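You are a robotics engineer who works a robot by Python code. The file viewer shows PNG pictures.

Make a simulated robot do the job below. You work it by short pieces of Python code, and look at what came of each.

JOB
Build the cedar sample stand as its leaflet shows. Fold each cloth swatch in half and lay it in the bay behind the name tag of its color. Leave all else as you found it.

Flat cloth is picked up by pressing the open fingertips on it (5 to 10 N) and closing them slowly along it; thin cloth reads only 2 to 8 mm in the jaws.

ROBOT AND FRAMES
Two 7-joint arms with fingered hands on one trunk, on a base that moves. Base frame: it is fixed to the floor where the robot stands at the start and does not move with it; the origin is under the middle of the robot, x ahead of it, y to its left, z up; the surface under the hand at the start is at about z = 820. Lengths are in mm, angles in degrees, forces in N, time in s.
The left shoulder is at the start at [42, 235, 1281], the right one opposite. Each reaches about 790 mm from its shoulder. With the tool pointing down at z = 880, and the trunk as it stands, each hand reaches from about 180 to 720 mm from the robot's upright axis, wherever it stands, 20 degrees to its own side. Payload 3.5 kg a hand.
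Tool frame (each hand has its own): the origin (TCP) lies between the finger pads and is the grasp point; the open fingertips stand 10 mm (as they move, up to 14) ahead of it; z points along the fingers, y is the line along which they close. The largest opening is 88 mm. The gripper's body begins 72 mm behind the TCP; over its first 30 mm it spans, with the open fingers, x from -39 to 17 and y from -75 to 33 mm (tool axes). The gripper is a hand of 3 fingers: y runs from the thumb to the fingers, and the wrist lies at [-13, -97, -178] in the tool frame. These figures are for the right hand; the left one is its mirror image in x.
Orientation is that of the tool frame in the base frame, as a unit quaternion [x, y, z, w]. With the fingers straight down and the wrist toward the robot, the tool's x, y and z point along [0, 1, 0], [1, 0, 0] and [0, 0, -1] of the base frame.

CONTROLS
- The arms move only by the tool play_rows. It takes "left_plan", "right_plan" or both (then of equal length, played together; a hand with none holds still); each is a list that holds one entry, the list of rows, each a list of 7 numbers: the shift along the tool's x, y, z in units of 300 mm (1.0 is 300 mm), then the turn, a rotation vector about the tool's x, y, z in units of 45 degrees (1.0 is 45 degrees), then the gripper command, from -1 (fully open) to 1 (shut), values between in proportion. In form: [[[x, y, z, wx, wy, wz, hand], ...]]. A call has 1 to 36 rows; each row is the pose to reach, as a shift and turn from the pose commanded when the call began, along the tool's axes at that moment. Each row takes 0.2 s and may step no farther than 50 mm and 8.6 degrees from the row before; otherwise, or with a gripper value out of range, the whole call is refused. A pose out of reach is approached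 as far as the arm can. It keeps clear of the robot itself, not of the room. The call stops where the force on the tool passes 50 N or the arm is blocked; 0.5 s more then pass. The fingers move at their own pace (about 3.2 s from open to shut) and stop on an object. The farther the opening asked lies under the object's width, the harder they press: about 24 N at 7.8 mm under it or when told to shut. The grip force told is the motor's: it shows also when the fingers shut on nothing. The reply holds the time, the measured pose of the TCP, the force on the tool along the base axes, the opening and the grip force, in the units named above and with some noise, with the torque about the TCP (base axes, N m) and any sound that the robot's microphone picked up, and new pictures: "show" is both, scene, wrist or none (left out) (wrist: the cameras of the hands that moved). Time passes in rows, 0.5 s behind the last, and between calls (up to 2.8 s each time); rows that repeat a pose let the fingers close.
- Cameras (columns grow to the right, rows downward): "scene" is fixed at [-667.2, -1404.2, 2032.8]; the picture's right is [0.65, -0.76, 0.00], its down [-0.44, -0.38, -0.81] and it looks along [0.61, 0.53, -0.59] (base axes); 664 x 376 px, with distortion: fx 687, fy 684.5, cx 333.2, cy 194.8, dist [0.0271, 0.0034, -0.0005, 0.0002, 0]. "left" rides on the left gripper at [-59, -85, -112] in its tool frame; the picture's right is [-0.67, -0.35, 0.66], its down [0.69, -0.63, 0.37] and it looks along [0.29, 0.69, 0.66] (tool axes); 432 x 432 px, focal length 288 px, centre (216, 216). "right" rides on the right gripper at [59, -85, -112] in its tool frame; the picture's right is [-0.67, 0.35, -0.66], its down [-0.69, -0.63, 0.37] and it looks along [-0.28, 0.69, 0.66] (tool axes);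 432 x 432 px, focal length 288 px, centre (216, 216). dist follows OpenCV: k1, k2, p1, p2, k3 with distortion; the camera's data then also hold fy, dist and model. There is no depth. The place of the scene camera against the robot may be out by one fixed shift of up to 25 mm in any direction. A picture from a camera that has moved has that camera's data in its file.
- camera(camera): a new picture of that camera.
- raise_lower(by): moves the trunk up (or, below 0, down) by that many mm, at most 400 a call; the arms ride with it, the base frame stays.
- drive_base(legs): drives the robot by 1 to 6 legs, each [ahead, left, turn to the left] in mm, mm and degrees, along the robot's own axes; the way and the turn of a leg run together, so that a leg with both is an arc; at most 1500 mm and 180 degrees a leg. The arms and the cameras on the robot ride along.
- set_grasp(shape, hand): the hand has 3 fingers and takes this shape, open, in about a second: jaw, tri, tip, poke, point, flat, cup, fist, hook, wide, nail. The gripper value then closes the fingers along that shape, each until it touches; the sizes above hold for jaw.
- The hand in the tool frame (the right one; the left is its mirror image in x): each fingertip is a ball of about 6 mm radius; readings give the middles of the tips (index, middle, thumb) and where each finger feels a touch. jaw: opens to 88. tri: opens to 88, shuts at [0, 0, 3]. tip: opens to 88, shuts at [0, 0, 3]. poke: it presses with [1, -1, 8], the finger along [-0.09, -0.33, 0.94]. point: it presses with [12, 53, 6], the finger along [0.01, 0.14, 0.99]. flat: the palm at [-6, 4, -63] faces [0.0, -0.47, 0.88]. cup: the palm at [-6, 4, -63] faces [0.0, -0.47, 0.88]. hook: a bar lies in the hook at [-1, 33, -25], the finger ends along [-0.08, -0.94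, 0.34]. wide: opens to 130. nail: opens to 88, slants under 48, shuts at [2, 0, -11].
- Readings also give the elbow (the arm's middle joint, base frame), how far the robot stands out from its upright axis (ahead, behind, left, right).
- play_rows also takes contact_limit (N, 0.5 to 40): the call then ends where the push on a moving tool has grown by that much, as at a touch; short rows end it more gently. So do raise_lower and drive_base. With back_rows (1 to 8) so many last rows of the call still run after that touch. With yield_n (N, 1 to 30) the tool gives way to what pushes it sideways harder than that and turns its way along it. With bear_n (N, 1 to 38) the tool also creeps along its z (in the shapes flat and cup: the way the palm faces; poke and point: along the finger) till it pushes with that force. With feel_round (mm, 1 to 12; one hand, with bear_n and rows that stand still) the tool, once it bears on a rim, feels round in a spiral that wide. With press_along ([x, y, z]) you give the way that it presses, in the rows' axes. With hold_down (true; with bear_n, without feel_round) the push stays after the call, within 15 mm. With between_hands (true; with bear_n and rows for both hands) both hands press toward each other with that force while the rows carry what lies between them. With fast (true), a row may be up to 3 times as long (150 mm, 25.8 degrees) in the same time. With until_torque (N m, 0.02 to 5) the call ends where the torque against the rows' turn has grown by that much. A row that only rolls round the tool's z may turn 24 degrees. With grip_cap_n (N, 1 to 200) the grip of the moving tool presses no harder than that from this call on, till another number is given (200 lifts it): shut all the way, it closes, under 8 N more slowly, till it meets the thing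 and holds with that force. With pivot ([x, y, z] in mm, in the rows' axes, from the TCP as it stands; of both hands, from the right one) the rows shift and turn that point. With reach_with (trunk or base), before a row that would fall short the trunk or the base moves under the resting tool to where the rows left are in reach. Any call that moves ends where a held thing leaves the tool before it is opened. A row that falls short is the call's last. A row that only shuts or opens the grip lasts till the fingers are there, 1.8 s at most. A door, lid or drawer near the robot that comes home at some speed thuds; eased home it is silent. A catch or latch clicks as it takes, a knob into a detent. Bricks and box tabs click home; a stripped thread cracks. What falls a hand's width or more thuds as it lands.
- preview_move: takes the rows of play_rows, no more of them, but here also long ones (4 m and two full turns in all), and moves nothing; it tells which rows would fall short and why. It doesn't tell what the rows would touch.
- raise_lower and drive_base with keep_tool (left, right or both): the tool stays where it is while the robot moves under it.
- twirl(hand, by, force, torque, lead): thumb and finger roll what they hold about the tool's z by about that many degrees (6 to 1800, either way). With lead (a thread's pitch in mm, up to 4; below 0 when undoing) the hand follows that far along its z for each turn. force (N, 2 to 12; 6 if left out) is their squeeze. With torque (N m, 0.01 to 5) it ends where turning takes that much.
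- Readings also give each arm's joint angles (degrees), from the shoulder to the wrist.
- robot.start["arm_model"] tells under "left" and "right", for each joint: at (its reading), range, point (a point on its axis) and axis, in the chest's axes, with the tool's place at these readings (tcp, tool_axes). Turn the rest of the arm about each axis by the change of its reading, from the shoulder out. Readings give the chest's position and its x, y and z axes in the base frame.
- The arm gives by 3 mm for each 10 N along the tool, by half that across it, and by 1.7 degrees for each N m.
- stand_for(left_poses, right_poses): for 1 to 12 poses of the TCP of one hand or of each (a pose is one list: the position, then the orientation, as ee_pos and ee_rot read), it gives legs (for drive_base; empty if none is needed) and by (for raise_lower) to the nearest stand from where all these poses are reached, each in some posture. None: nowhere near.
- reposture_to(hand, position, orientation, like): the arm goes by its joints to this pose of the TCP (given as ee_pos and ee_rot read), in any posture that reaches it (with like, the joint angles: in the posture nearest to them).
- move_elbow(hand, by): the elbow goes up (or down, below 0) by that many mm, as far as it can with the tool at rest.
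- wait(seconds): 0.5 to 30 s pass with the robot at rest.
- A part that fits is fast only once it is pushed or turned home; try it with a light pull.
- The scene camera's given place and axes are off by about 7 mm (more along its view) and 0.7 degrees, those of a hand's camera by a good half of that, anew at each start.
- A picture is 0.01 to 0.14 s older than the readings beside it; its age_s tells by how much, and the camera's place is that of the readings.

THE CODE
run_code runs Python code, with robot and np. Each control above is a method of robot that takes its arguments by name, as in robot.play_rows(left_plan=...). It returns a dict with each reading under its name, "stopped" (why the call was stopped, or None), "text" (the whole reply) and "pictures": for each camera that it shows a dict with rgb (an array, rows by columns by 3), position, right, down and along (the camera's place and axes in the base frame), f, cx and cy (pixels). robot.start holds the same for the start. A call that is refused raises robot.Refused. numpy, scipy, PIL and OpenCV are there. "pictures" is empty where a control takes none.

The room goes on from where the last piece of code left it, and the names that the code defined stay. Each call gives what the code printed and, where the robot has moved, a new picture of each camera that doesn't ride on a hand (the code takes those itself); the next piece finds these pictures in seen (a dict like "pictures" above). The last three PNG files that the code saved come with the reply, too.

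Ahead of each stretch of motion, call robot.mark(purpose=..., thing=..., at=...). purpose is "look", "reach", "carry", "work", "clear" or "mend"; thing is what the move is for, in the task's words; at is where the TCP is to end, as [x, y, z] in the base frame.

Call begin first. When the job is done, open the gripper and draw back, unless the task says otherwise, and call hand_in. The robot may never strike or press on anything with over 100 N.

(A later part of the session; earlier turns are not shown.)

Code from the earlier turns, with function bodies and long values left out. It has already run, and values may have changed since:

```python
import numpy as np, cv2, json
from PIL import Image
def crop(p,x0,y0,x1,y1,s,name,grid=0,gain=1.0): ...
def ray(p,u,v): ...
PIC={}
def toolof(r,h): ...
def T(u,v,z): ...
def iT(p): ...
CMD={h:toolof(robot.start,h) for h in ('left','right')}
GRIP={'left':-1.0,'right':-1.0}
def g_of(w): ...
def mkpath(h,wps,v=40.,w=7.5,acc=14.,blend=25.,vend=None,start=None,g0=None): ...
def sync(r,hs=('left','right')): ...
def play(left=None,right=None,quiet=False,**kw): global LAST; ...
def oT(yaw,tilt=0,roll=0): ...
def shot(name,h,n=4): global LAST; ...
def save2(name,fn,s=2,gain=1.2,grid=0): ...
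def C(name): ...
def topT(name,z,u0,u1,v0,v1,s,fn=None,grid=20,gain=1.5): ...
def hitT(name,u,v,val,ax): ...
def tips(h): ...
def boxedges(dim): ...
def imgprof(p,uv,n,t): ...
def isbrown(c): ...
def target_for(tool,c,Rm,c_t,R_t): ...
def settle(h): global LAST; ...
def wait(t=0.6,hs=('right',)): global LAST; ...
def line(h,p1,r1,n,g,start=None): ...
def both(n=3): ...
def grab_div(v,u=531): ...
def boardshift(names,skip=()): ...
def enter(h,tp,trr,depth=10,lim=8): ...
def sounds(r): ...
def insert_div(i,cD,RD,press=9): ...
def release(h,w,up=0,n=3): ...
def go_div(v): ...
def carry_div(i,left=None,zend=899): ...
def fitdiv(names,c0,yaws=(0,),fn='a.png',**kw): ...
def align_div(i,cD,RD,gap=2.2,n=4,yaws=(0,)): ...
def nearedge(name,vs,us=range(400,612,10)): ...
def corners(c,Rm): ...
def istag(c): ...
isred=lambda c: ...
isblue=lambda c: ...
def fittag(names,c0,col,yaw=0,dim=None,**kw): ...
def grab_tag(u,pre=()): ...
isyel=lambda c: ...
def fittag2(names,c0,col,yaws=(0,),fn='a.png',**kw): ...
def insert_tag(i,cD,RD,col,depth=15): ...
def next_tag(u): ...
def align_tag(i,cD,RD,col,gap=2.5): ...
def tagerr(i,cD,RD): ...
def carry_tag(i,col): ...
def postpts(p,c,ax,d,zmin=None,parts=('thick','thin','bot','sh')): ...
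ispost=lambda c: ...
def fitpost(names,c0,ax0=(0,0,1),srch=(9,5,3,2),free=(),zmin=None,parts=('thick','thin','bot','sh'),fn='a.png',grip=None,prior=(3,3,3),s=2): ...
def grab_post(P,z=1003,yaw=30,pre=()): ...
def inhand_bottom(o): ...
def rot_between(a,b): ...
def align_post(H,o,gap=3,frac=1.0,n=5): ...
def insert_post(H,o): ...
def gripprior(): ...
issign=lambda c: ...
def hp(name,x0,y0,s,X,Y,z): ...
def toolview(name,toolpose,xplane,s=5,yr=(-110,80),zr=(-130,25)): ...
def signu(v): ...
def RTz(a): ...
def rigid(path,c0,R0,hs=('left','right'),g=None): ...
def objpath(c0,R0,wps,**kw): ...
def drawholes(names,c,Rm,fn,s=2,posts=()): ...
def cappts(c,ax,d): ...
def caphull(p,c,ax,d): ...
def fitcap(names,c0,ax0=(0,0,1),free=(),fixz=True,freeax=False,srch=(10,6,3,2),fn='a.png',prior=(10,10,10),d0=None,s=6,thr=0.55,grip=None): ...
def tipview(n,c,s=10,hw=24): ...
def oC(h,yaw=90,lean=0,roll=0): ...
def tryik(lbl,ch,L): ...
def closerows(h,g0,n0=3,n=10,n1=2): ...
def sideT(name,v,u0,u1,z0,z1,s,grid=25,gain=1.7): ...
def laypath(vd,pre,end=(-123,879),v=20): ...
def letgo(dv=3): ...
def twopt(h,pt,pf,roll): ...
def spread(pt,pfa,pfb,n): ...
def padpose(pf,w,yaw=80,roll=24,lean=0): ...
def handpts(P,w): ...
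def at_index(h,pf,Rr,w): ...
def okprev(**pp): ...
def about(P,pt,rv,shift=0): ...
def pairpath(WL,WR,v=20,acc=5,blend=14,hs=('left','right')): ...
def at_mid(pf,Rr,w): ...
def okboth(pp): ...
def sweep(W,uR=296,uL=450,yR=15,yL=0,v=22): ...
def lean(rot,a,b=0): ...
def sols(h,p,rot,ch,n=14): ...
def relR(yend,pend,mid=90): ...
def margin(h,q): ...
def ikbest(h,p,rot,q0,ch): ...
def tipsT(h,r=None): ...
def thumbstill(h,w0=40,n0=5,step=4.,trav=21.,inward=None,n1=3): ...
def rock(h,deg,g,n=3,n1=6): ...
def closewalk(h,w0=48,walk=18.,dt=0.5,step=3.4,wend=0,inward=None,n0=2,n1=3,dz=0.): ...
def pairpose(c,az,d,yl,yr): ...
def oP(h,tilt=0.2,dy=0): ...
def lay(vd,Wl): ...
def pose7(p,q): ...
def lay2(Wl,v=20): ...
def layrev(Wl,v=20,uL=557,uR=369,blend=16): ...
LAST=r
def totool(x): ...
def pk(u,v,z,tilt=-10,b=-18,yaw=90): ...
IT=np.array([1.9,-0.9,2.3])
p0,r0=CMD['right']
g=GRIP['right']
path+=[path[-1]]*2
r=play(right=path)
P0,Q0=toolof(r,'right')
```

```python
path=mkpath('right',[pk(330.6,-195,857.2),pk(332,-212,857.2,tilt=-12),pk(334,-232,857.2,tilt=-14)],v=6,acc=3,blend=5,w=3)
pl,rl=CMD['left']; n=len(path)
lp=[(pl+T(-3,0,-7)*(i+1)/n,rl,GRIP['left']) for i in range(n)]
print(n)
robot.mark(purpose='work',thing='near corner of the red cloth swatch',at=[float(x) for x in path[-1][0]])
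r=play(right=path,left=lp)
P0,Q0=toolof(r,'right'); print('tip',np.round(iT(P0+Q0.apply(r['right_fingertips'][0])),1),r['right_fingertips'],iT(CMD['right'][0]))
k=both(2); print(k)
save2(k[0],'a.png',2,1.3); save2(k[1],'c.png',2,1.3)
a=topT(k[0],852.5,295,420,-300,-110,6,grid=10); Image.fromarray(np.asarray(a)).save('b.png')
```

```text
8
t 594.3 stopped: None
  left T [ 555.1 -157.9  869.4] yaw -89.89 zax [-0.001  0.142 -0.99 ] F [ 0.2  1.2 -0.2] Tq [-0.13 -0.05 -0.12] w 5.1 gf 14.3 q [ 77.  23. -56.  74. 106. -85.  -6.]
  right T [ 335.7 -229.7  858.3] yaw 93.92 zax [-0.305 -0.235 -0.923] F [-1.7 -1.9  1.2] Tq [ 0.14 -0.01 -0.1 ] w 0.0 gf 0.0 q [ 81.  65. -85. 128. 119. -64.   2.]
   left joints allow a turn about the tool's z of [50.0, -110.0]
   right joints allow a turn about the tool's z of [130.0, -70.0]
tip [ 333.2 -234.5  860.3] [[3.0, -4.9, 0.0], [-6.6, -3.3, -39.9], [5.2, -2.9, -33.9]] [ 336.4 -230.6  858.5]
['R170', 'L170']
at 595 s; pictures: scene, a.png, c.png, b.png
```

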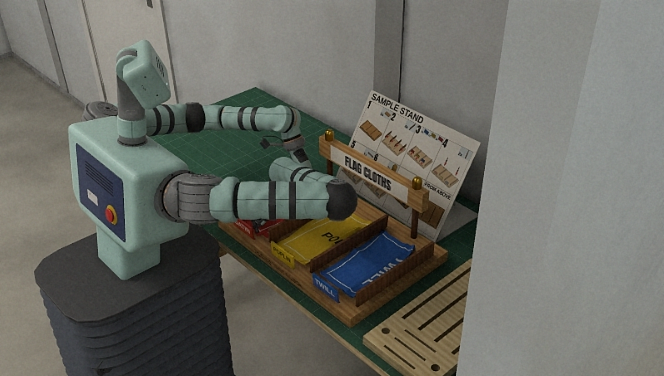

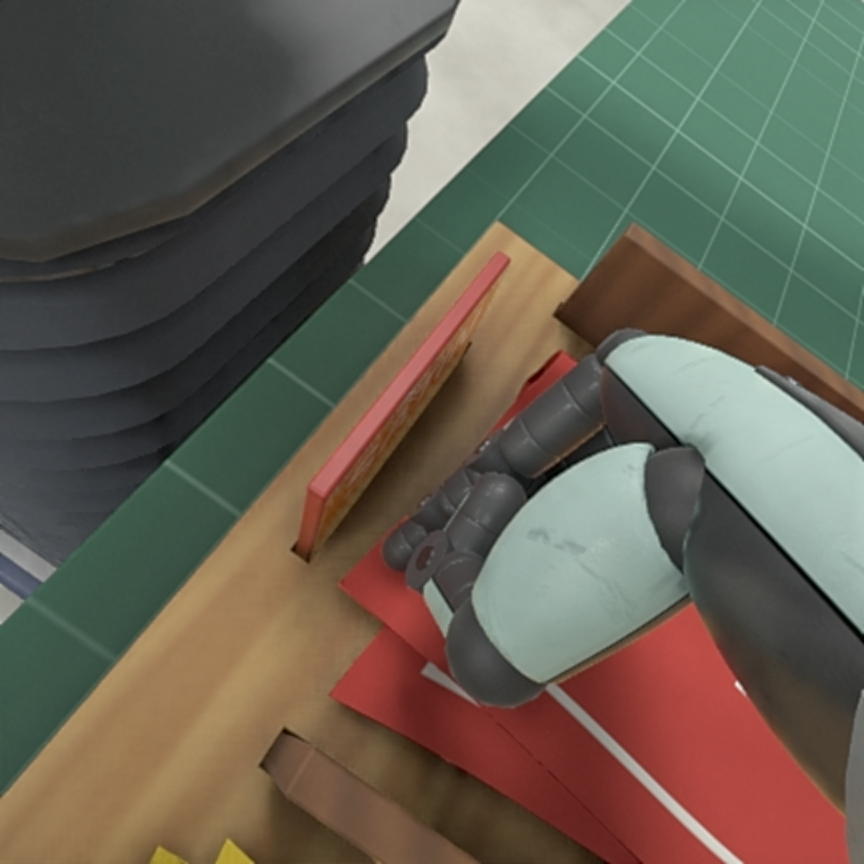

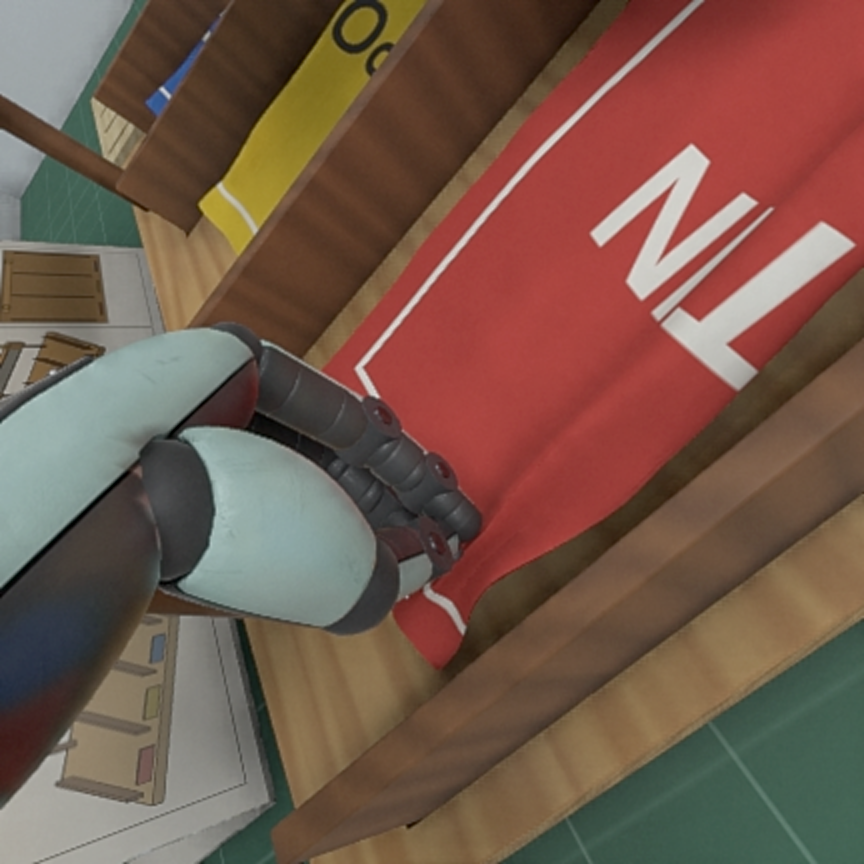

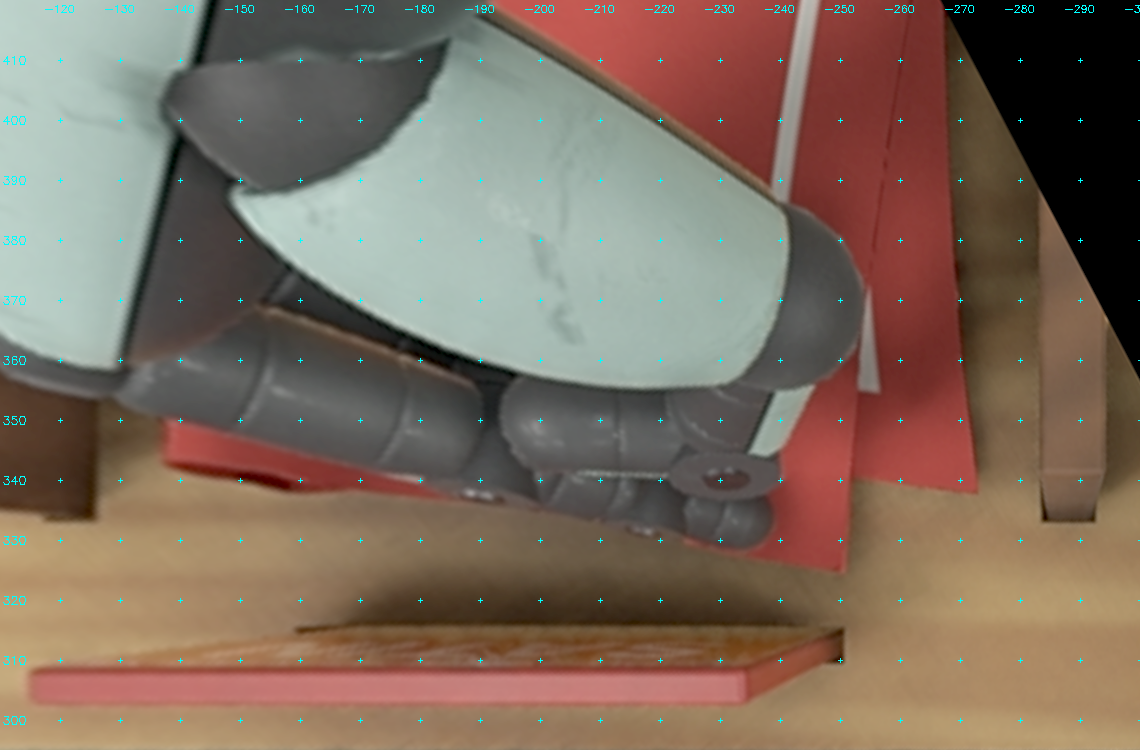

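```python
crop(PIC['L170'],130,150,300,350,5,'a.png',0,1.4)
a=topT('L170',854,380,640,-300,-100,4,grid=20); Image.fromarray(np.asarray(a)).save('b.png')
tips('left')
shot('S202','scene',4); crop(PIC['S202'],200,130,380,280,6,'c.png',0,1.2)
```

```text
left tips [[-5.8, 5.4, 1.7], [8.5, 8.1, 0.5], [-0.2, 2.4, -1.3]] []
at 595 s; pictures: a.png, b.png, c.png
```

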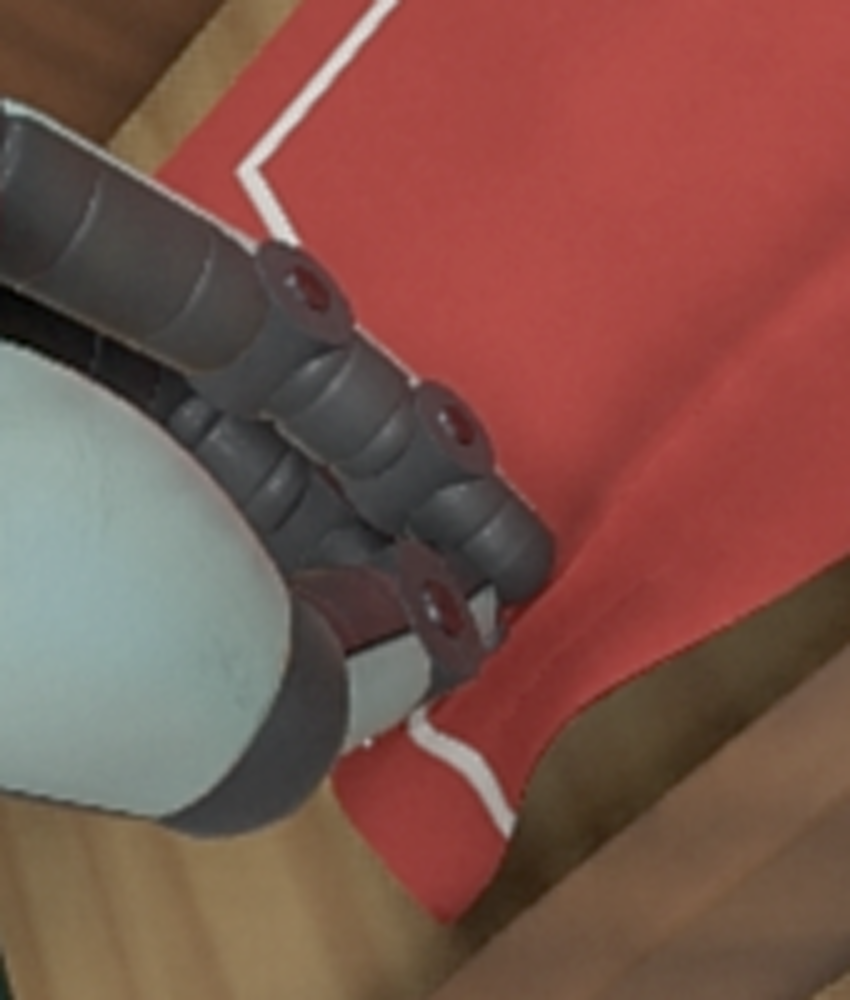

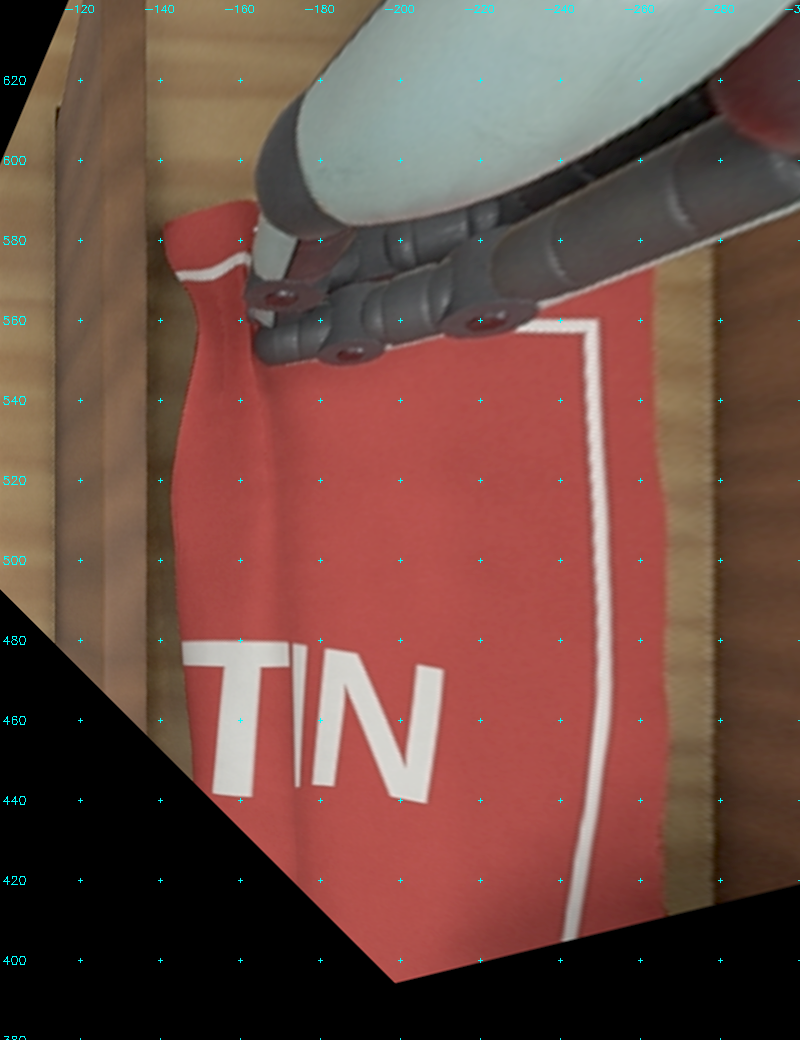

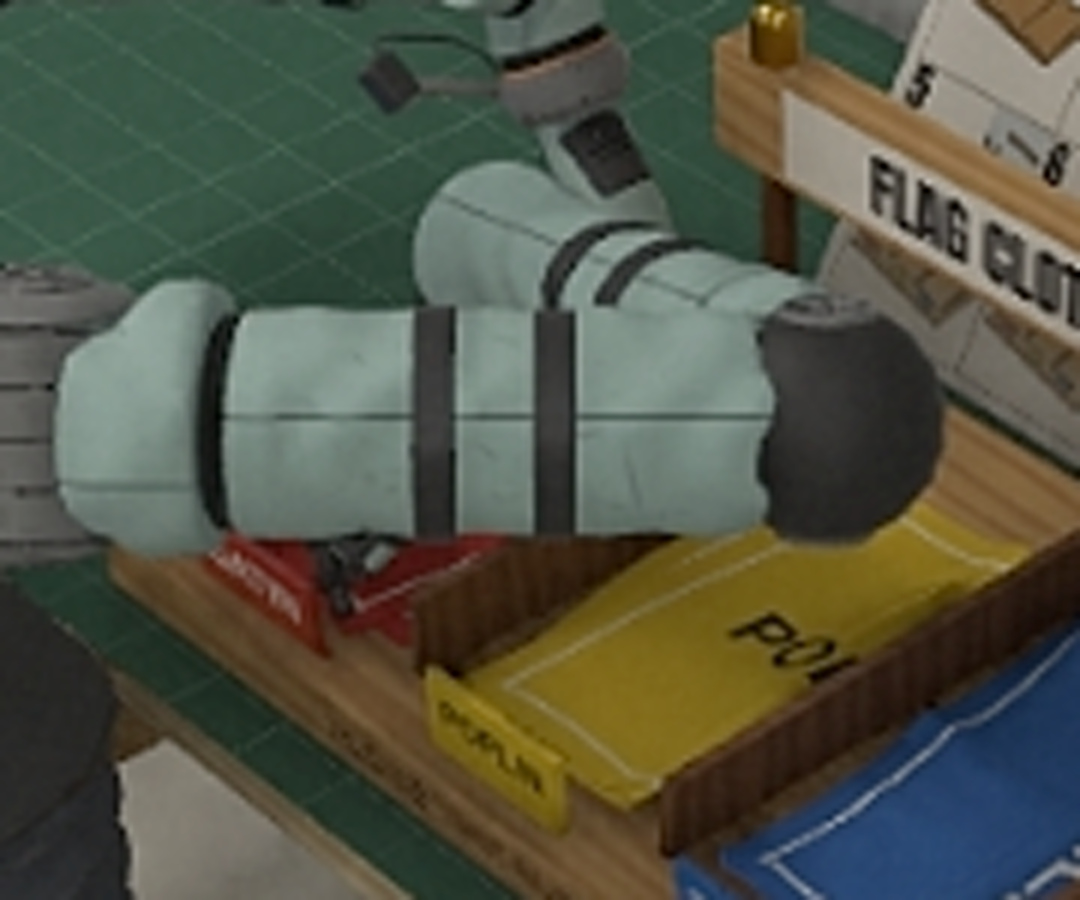

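```python
path=mkpath('right',[pk(335,-241,857.1,tilt=-15),pk(336,-250,857.0,tilt=-16)],v=6,acc=3,blend=4,w=3)
robot.mark(purpose='work',thing='near corner of the red cloth swatch',at=[float(x) for x in path[-1][0]])
r=play(right=path)
P0,Q0=toolof(r,'right'); print('tip',np.round(iT(P0+Q0.apply(r['right_fingertips'][0])),1),r['right_fingertips'],iT(CMD['right'][0]))
k=both(2); print(k)
save2(k[0],'a.png',2,1.3); save2(k[1],'c.png',2,1.3)
a=topT(k[0],853.5,295,420,-300,-110,6,grid=10); Image.fromarray(np.asarray(a)).save('b.png')
```

```text
t 595.6 stopped: stopped in row 1 (left hand): the held thing left the tool; the commanded pose is now the measured one
  right T [ 335.9 -231.1  860.6] yaw 94.23 zax [-0.308 -0.241 -0.92 ] F [-1.  -2.2  7.3] Tq [-0.09 -0.05 -0.2 ] w 0.0 gf 0.1 q [ 81.  65. -85. 128. 120. -64.   2.]
   right_touch [[-2.9, 2.2, 8.4], None, None]
   right joints allow a turn about the tool's z of [130.0, -70.0]
   stopped in row 1 (left hand) the held thing left the tool; the commanded pose is now the measured one
tip [ 332.8 -231.5  859.3] [[2.5, 0.1, 2.2], [-6.6, -3.3, -39.9], [5.2, -2.9, -33.9]] [ 335.9 -231.1  860.6]
['R171', 'L171']
at 597 s; pictures: scene, a.png, c.png, b.png
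```

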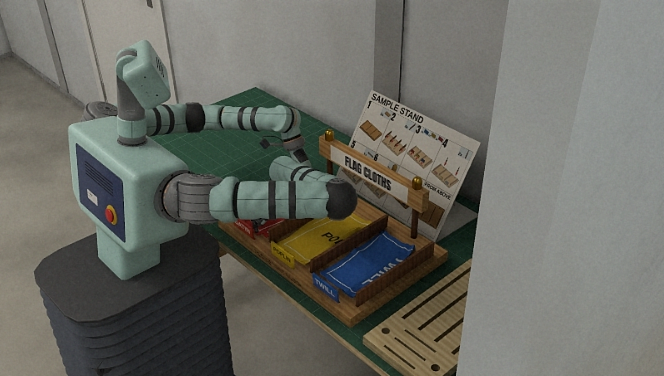

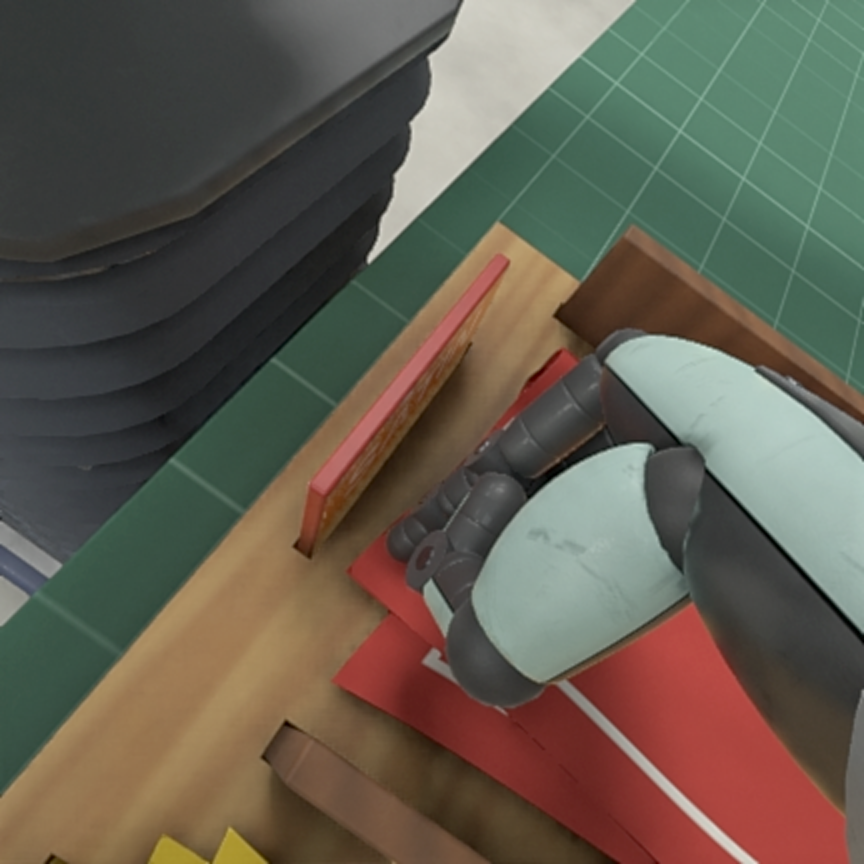

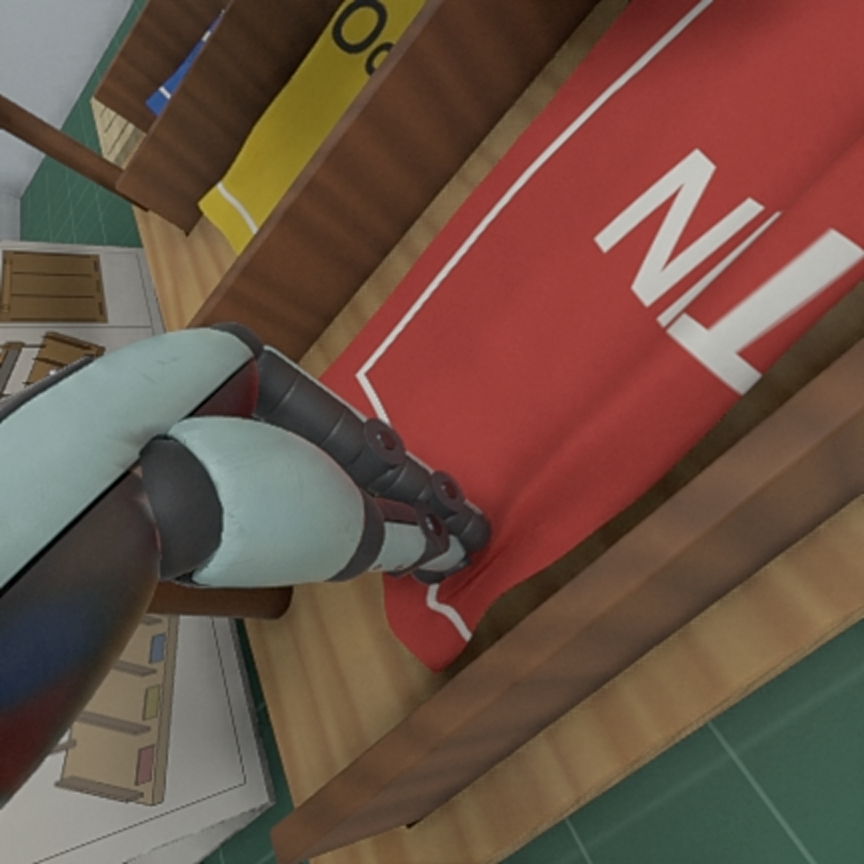

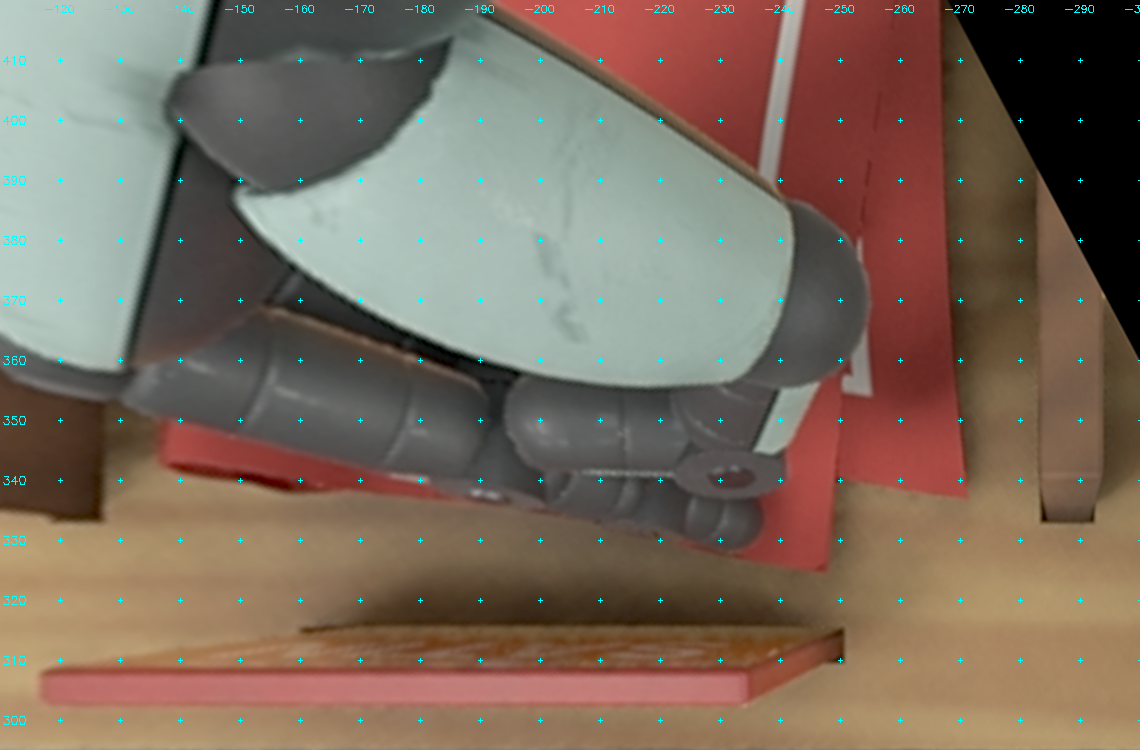

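```python
sync(LAST)
path=mkpath('right',[pk(334.3,-235,857.4,tilt=-14.5),pk(335,-242,857.1,tilt=-15),pk(336,-251,857.0,tilt=-16)],v=6,acc=3,blend=3,w=3)
robot.mark(purpose='work',thing='near corner of the red cloth swatch',at=[float(x) for x in path[-1][0]])
r=play(right=path)
P0,Q0=toolof(r,'right'); print('tip',np.round(iT(P0+Q0.apply(r['right_fingertips'][0])),1),r['right_fingertips'],iT(CMD['right'][0]))
k=both(2); print(k)
save2(k[0],'a.png',2,1.3); save2(k[1],'c.png',2,1.3)
a=topT(k[0],853.5,295,420,-300,-110,6,grid=10); Image.fromarray(np.asarray(a)).save('b.png')
```

```text
t 598.3 stopped: None
  right T [ 338.4 -247.4  860.4] yaw 95.00 zax [-0.292 -0.271 -0.917] F [-1.5  2.7  9.3] Tq [-0.15 -0.07 -0.1 ] w 0.0 gf 0.0 q [ 82.  67. -85. 128. 121. -66.   1.]
   right_touch [[-2.9, 0.6, 8.2], None, None]
   right joints allow a turn about the tool's z of [130.0, -70.0]
tip [ 335.6 -247.1  858.9] [[2.3, 0.9, 2.1], [-6.6, -3.3, -39.9], [5.2, -2.9, -33.9]] [ 338.4 -249.5  858.3]
['R172', 'L172']
at 599 s; pictures: scene, a.png, c.png, b.png
```

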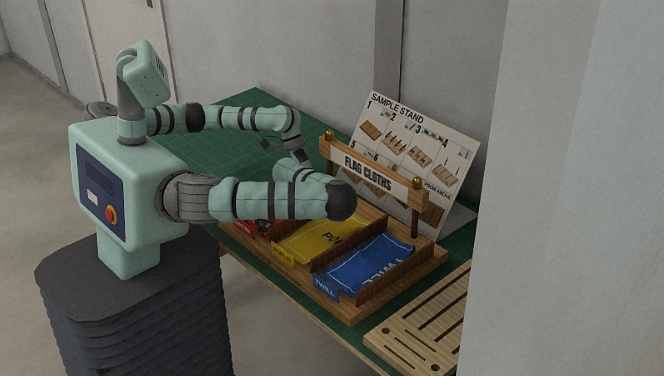

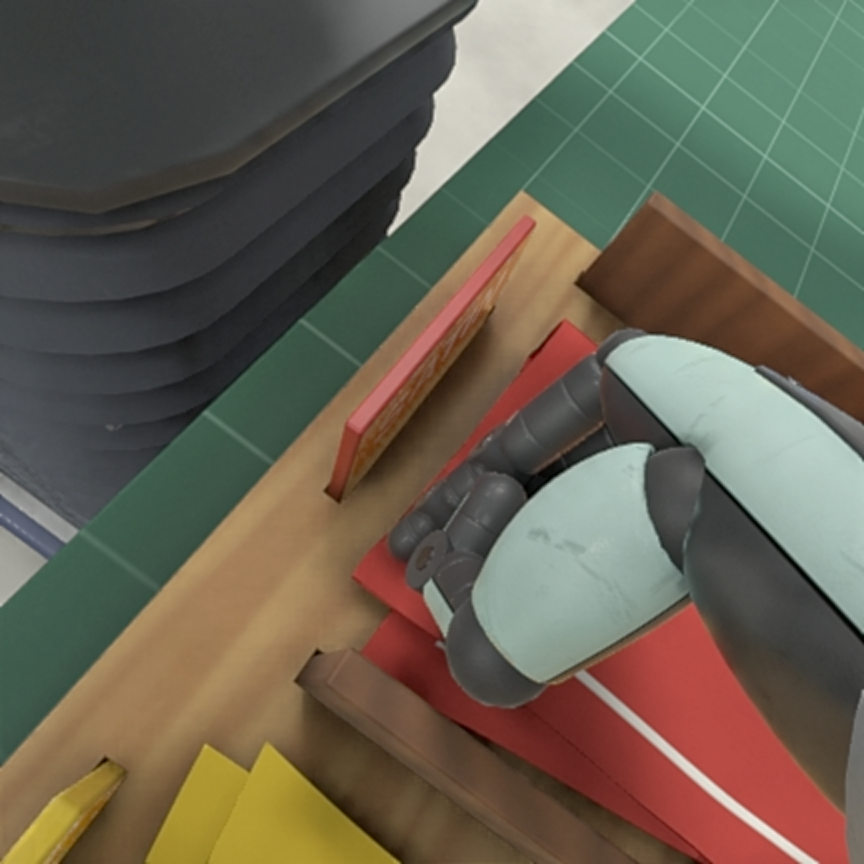

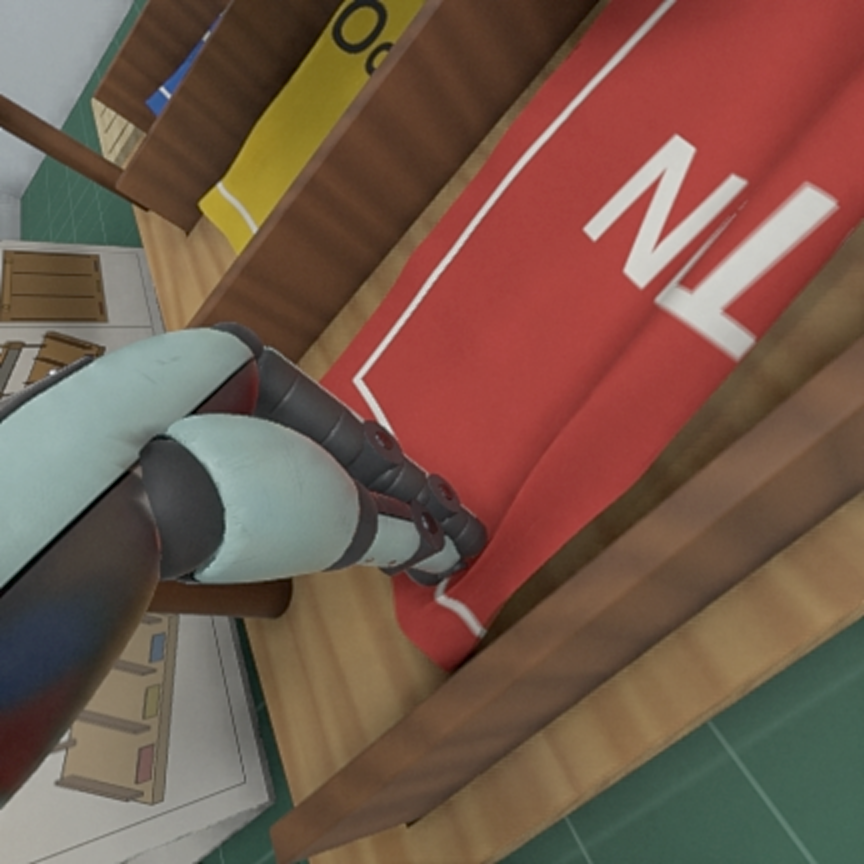

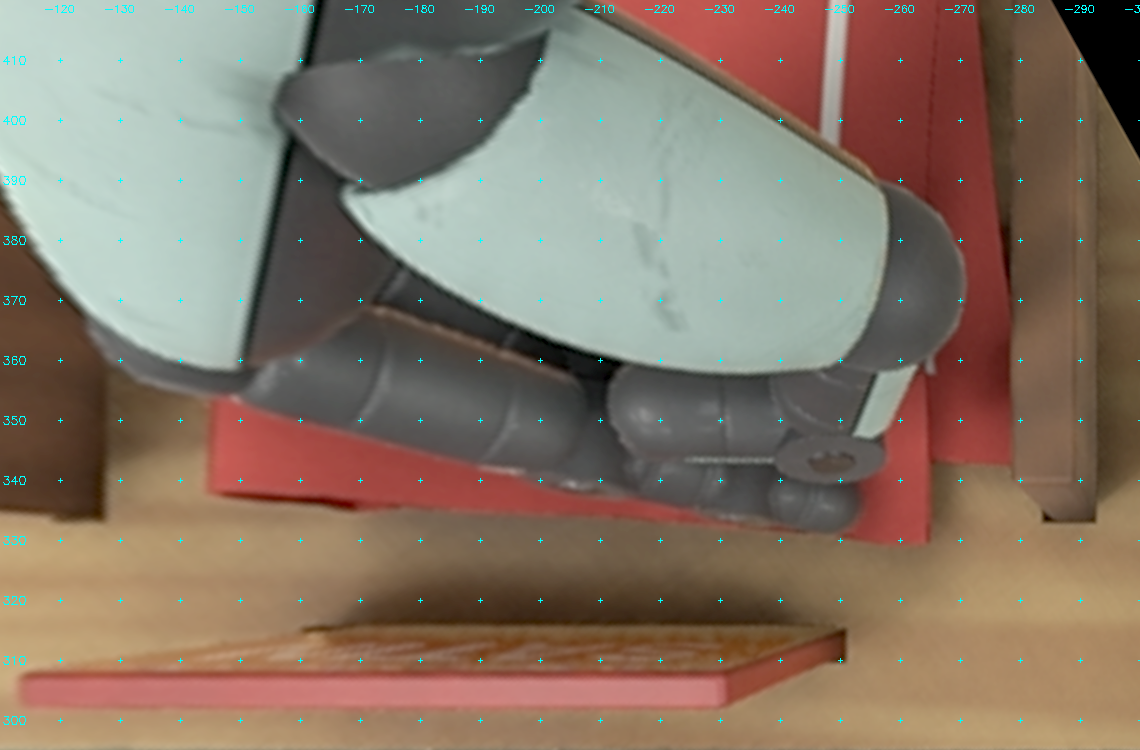

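```python
st=mkpath('right',[pk(337.5,-260,857.3,tilt=-17)],v=5,acc=3,blend=3,w=3)
st+=[st[-1]]
robot.mark(purpose='work',thing='near corner of the red cloth swatch',at=[float(x) for x in st[-1][0]])
r=play(right=st)
P0,Q0=toolof(r,'right'); print('tip',np.round(iT(P0+Q0.apply(r['right_fingertips'][0])),1),r['right_fingertips'])
p0,r0=CMD['right']; g=GRIP['right']
up=mkpath('right',[(p0+T(0,1.5,14),r0),(p0+T(6,12,50),r0),(T(362,-205,975),lean(oT(90,-4),0,-6))],v=24,acc=5,blend=10)
pl,rl=CMD['left']
lup=mkpath('left',[(pl+T(0,-4,18),rl,GRIP['left']),(pl+T(-4,-6,50),rl,g_of(25)),(T(535,-140,985),oC('left'),g_of(60))],v=22,acc=5,blend=10)
print(len(up),len(lup))
if okboth(dict(left=lup,right=up)):
    robot.mark(purpose='clear',thing='red cloth swatch',at=[float(x) for x in up[-1][0]])
    r=play(left=lup,right=up)
    k=both(3); print(k)
    save2(k[0],'a.png',2,1.3); save2(k[1],'b.png',2,1.3)
    a=topT(k[0],854,290,640,-320,-90,2.5); b=topT(k[1],854,290,640,-320,-90,2.5)
    Image.fromarray(np.hstack([np.asarray(a),np.asarray(b)])).save('c.png')
```

```text
t 600.7 stopped: None
  right T [ 339.4 -258.3  859. ] yaw 95.24 zax [-0.298 -0.288 -0.91 ] F [-3.  -1.3  3.8] Tq [ 0.13 -0.01 -0.07] w 0.0 gf 0.1 q [ 81.  68. -86. 128. 122. -68.  -0.]
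   right joints allow a turn about the tool's z of [130.0, -60.0]
tip [ 337.2 -261.2  860.1] [[2.5, -2.9, 0.5], [-6.6, -3.3, -39.9], [5.2, -2.9, -33.9]]
10 10
t 603.6 stopped: None
  left T [ 535.  -139.7  985.1] yaw -90.21 zax [ 0.002  0.    -1.   ] F [ 1.3  0.6 -1.1] Tq [-0.07  0.1  -0.18] w 58.9 gf 0.1 q [ 81.  33. -49.  88. 118. -89.   1.]
  right T [ 361.9 -204.9  974.4] yaw 90.45 zax [-0.108 -0.07  -0.992] F [-1.8 -1.6  1.3] Tq [ 0.06 -0.15 -0.09] w 0.0 gf 0.1 q [ 91.  73. -73. 134. 126. -61.   4.]
   left joints allow a turn about the tool's z of [60.0, -150.0]
   right joints allow a turn about the tool's z of [30.0, -60.0]
['R173', 'L173']
at 604 s; pictures: scene, a.png, b.png, c.png
```

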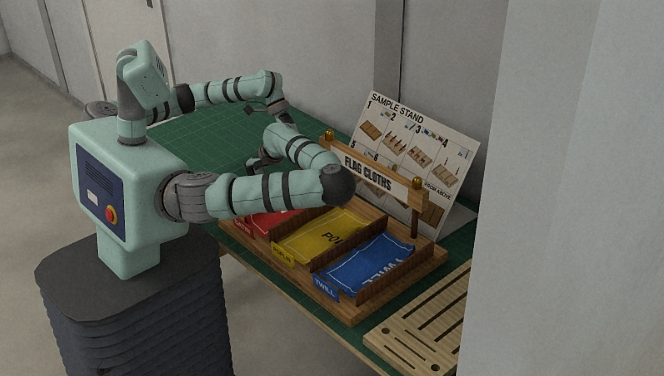

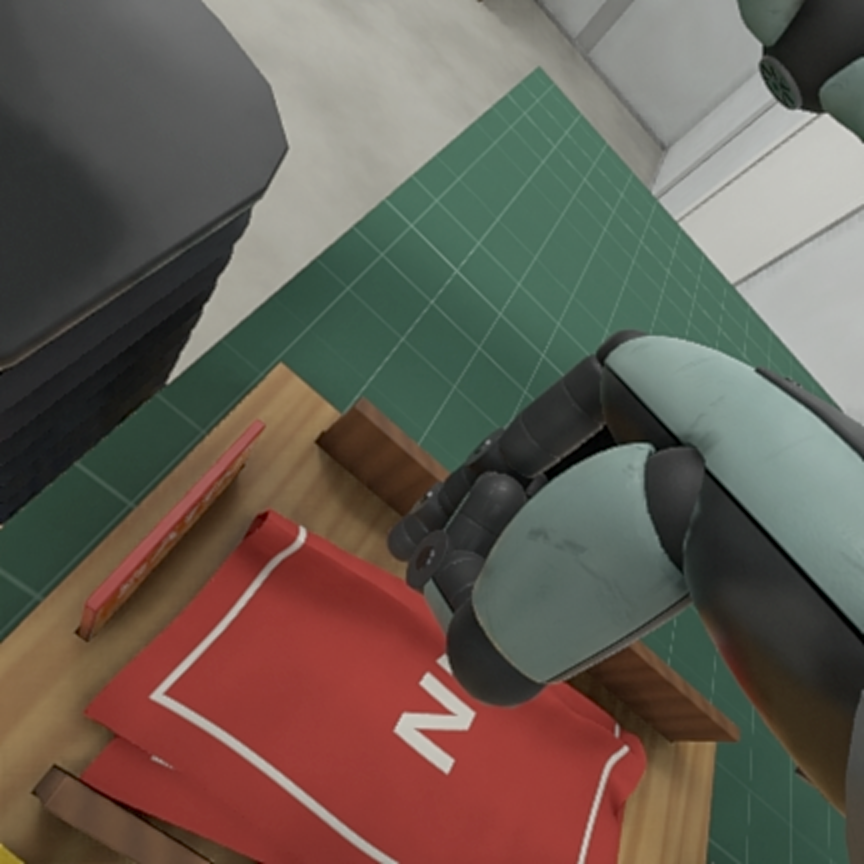

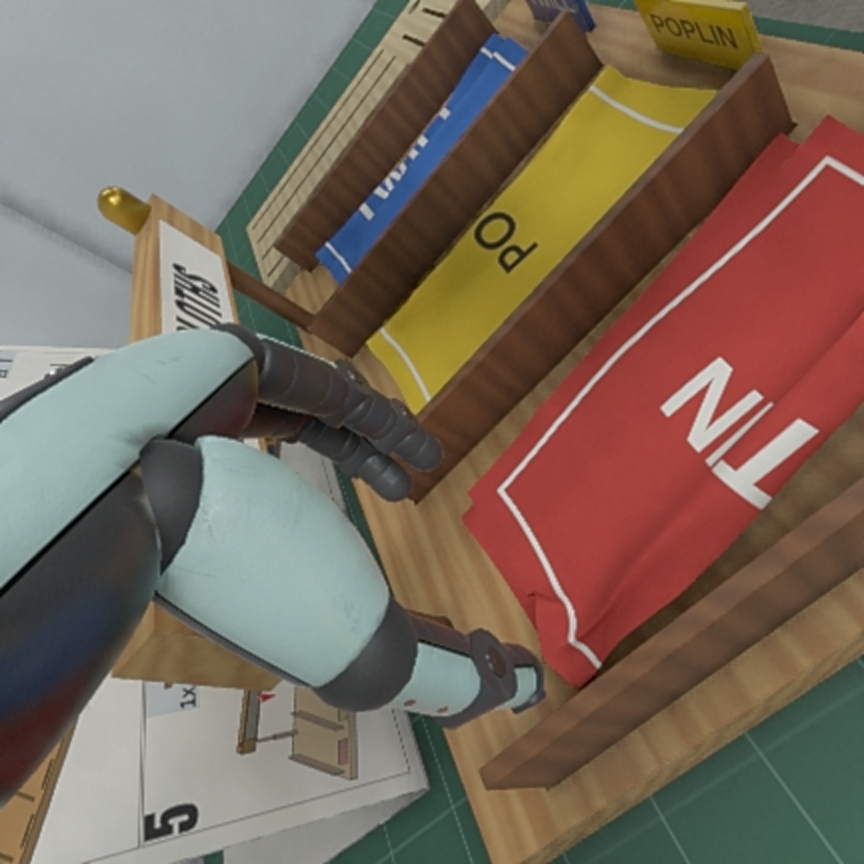

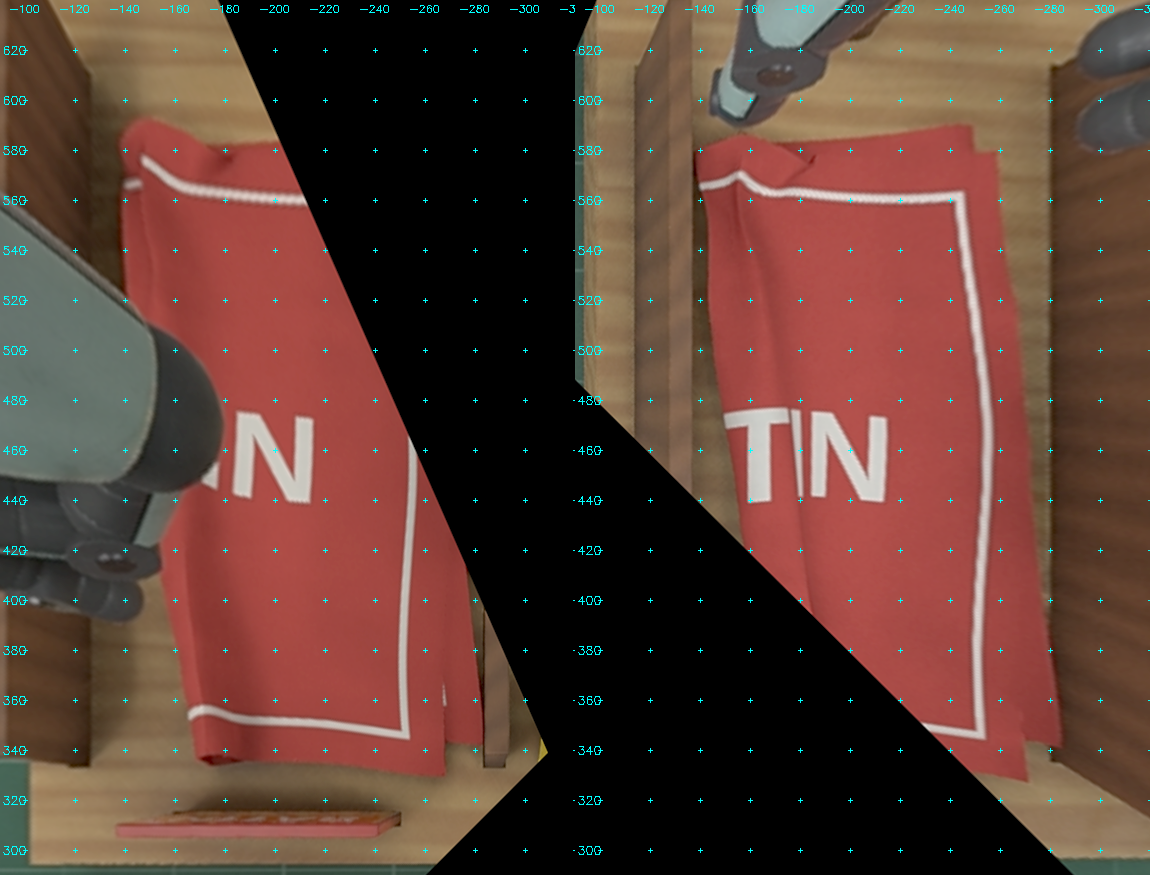

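```python
def tri2(obs):
    A=np.zeros((3,3)); b=np.zeros(3); L=[]
    for n,x,y in obs:
        p=C(n); d=ray(p,x,y); d=d/np.linalg.norm(d); M=np.eye(3)-np.outer(d,d); A+=M; b+=M@p['position']; L.append((M,p['position']))
    X=np.linalg.solve(A,b); return np.round(iT(X),1),[round(float(np.linalg.norm(M@(X-o))),1) for M,o in L]
crop(PIC['R173'],100,235,190,300,10,'a.png',10,1.5)
crop(PIC['R173'],260,335,350,432,9,'b.png',10,1.5)
crop(PIC['L173'],240,160,432,360,5,'c.png',10,1.5)
```

```text
at 604 s; pictures: a.png, b.png, c.png
```

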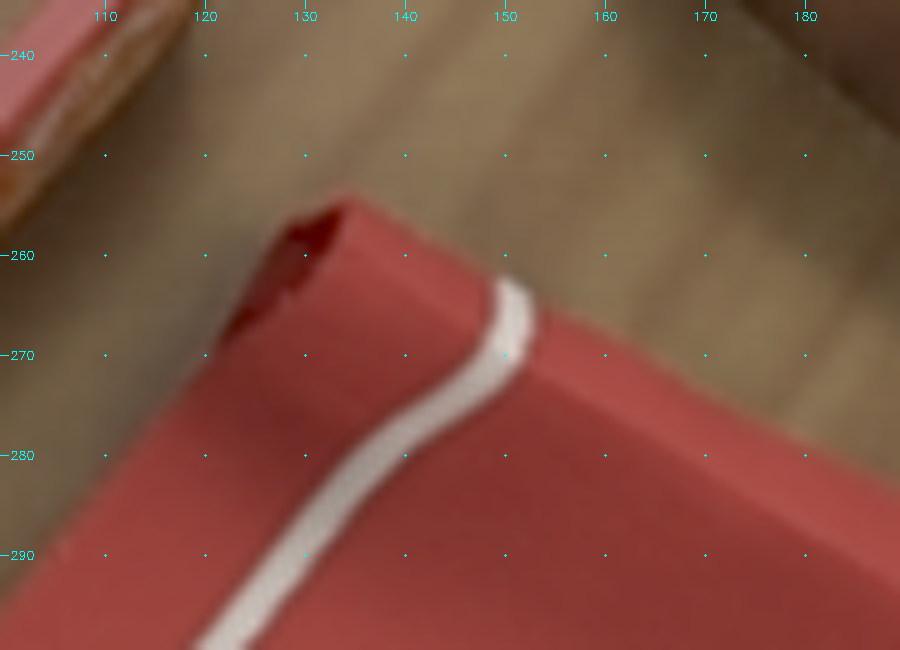

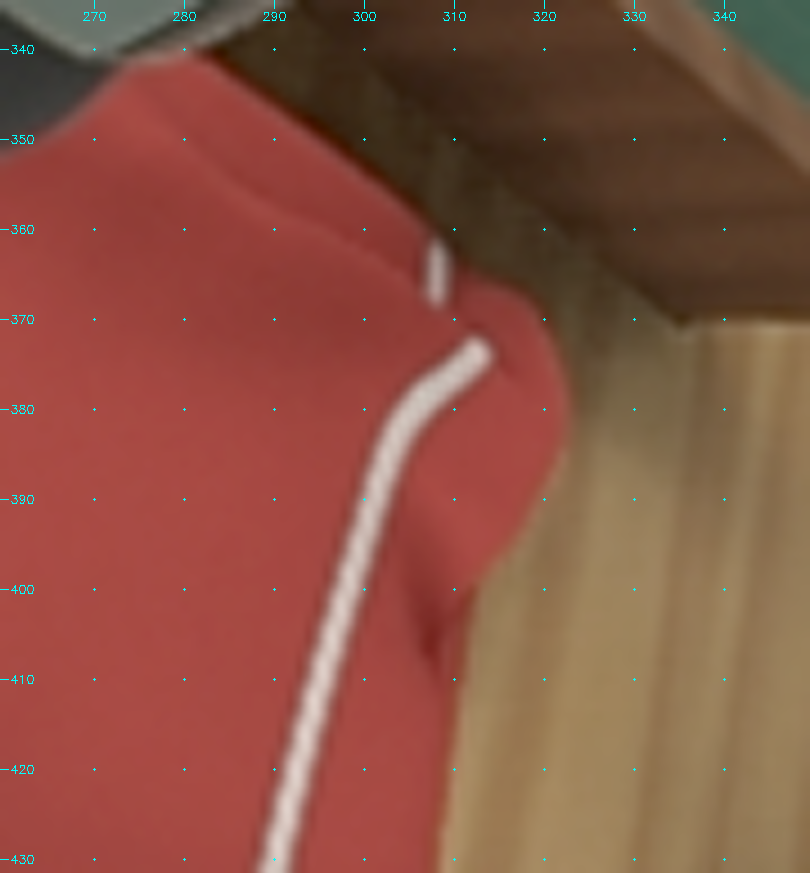

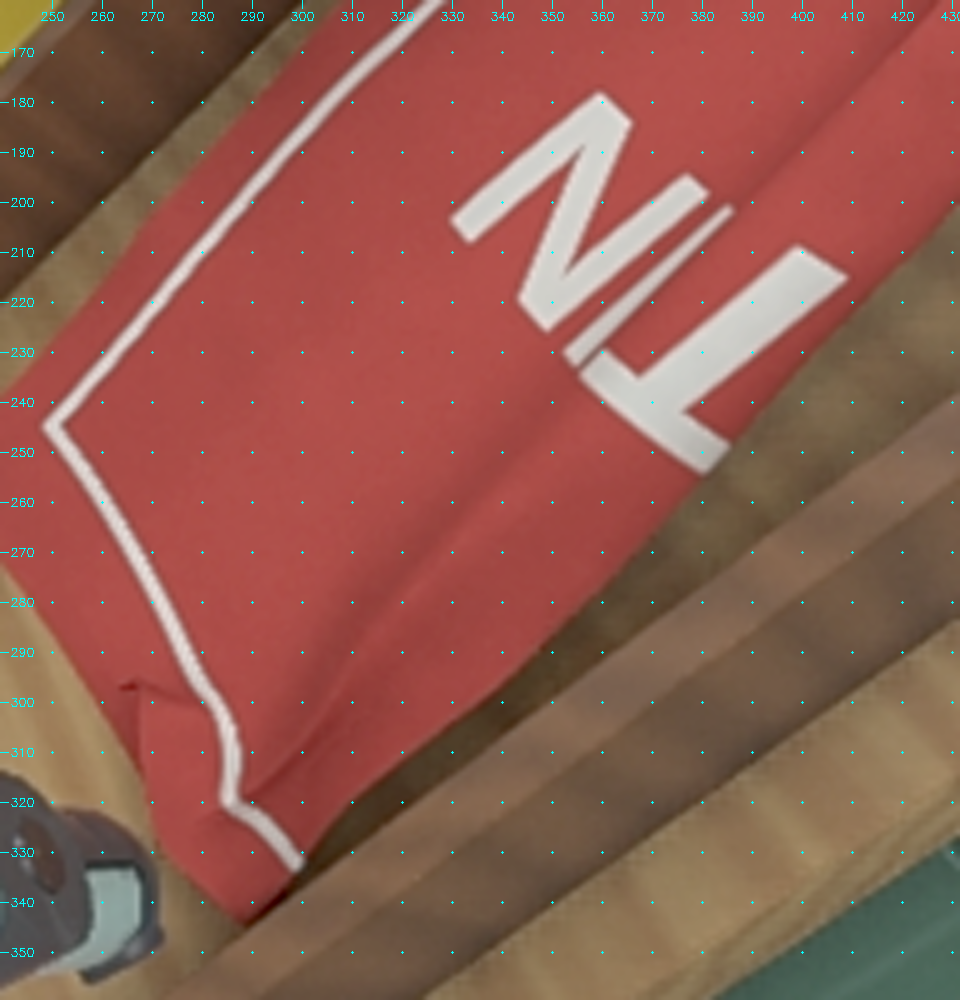

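```python
print('far ridge',tri2([('R173',312.5,373.5),('L173',285.5,319.5)]))
print('far ridge low end',tri2([('R173',308,361.5),('L173',299,332)]))
print('N corner',tri2([('R173',226,386),('L173',330,203.5)]),tri2([('R173',197,365.5),('L173',359.5,178)]))
print('near line corner',tri2([('R173',77,348.5),('L173',414,79)]))
print('near top corner',tri2([('R173',42.5,356.5),('L173',415,57.5)]))
print('near bottom corner',tri2([('R173',41,390),('L173',391.5,66.5)]))
# near crest: same white line as seen now, heights along its ray
for z in (854,860,866,872,878): print(z,np.round(hitT('R173',151.5,267,z,2),1),np.round(hitT('R173',134,254,z,2),1),np.round(hitT('R173',128,256.5,z,2),1))
print(np.round(iT(C('R173')['position'])),np.round(iT(C('L173')['position'])))
```

```text
far ridge (array([ 566.9, -152.4,  862.2]), [0.1, 0.1])
far ridge low end (array([ 564.9, -140.2,  854.7]), [0.2, 0.2])
N corner (array([ 473.3, -213.3,  855.7]), [0.6, 0.6]) (array([ 439.7, -213.4,  853.8]), [0.3, 0.3])
near line corner (array([ 345.9, -252.4,  853.6]), [0.7, 0.7])
near top corner (array([ 329.9, -267.3,  856.6]), [0.9, 0.9])
near bottom corner (array([ 342.8, -282.3,  854.6]), [1.2, 1.2])
854 [ 356.2 -167.9  854. ] [ 336.2 -168.6  854. ] [ 333.4 -174.   854. ]
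860 [ 355.1 -170.7  860. ] [ 335.7 -171.4  860. ] [ 333.  -176.7  860. ]
866 [ 354.1 -173.6  866. ] [ 335.1 -174.2  866. ] [ 332.5 -179.3  866. ]
872 [ 353.1 -176.4  872. ] [ 334.6 -177.   872. ] [ 332. -182.  872.]
878 [ 352.1 -179.2  878. ] [ 334.1 -179.8  878. ] [ 331.5 -184.7  878. ]
[ 314. -284. 1100.] [ 475.  -56. 1095.]
at 604 s; pictures: none, as the robot has not moved
```

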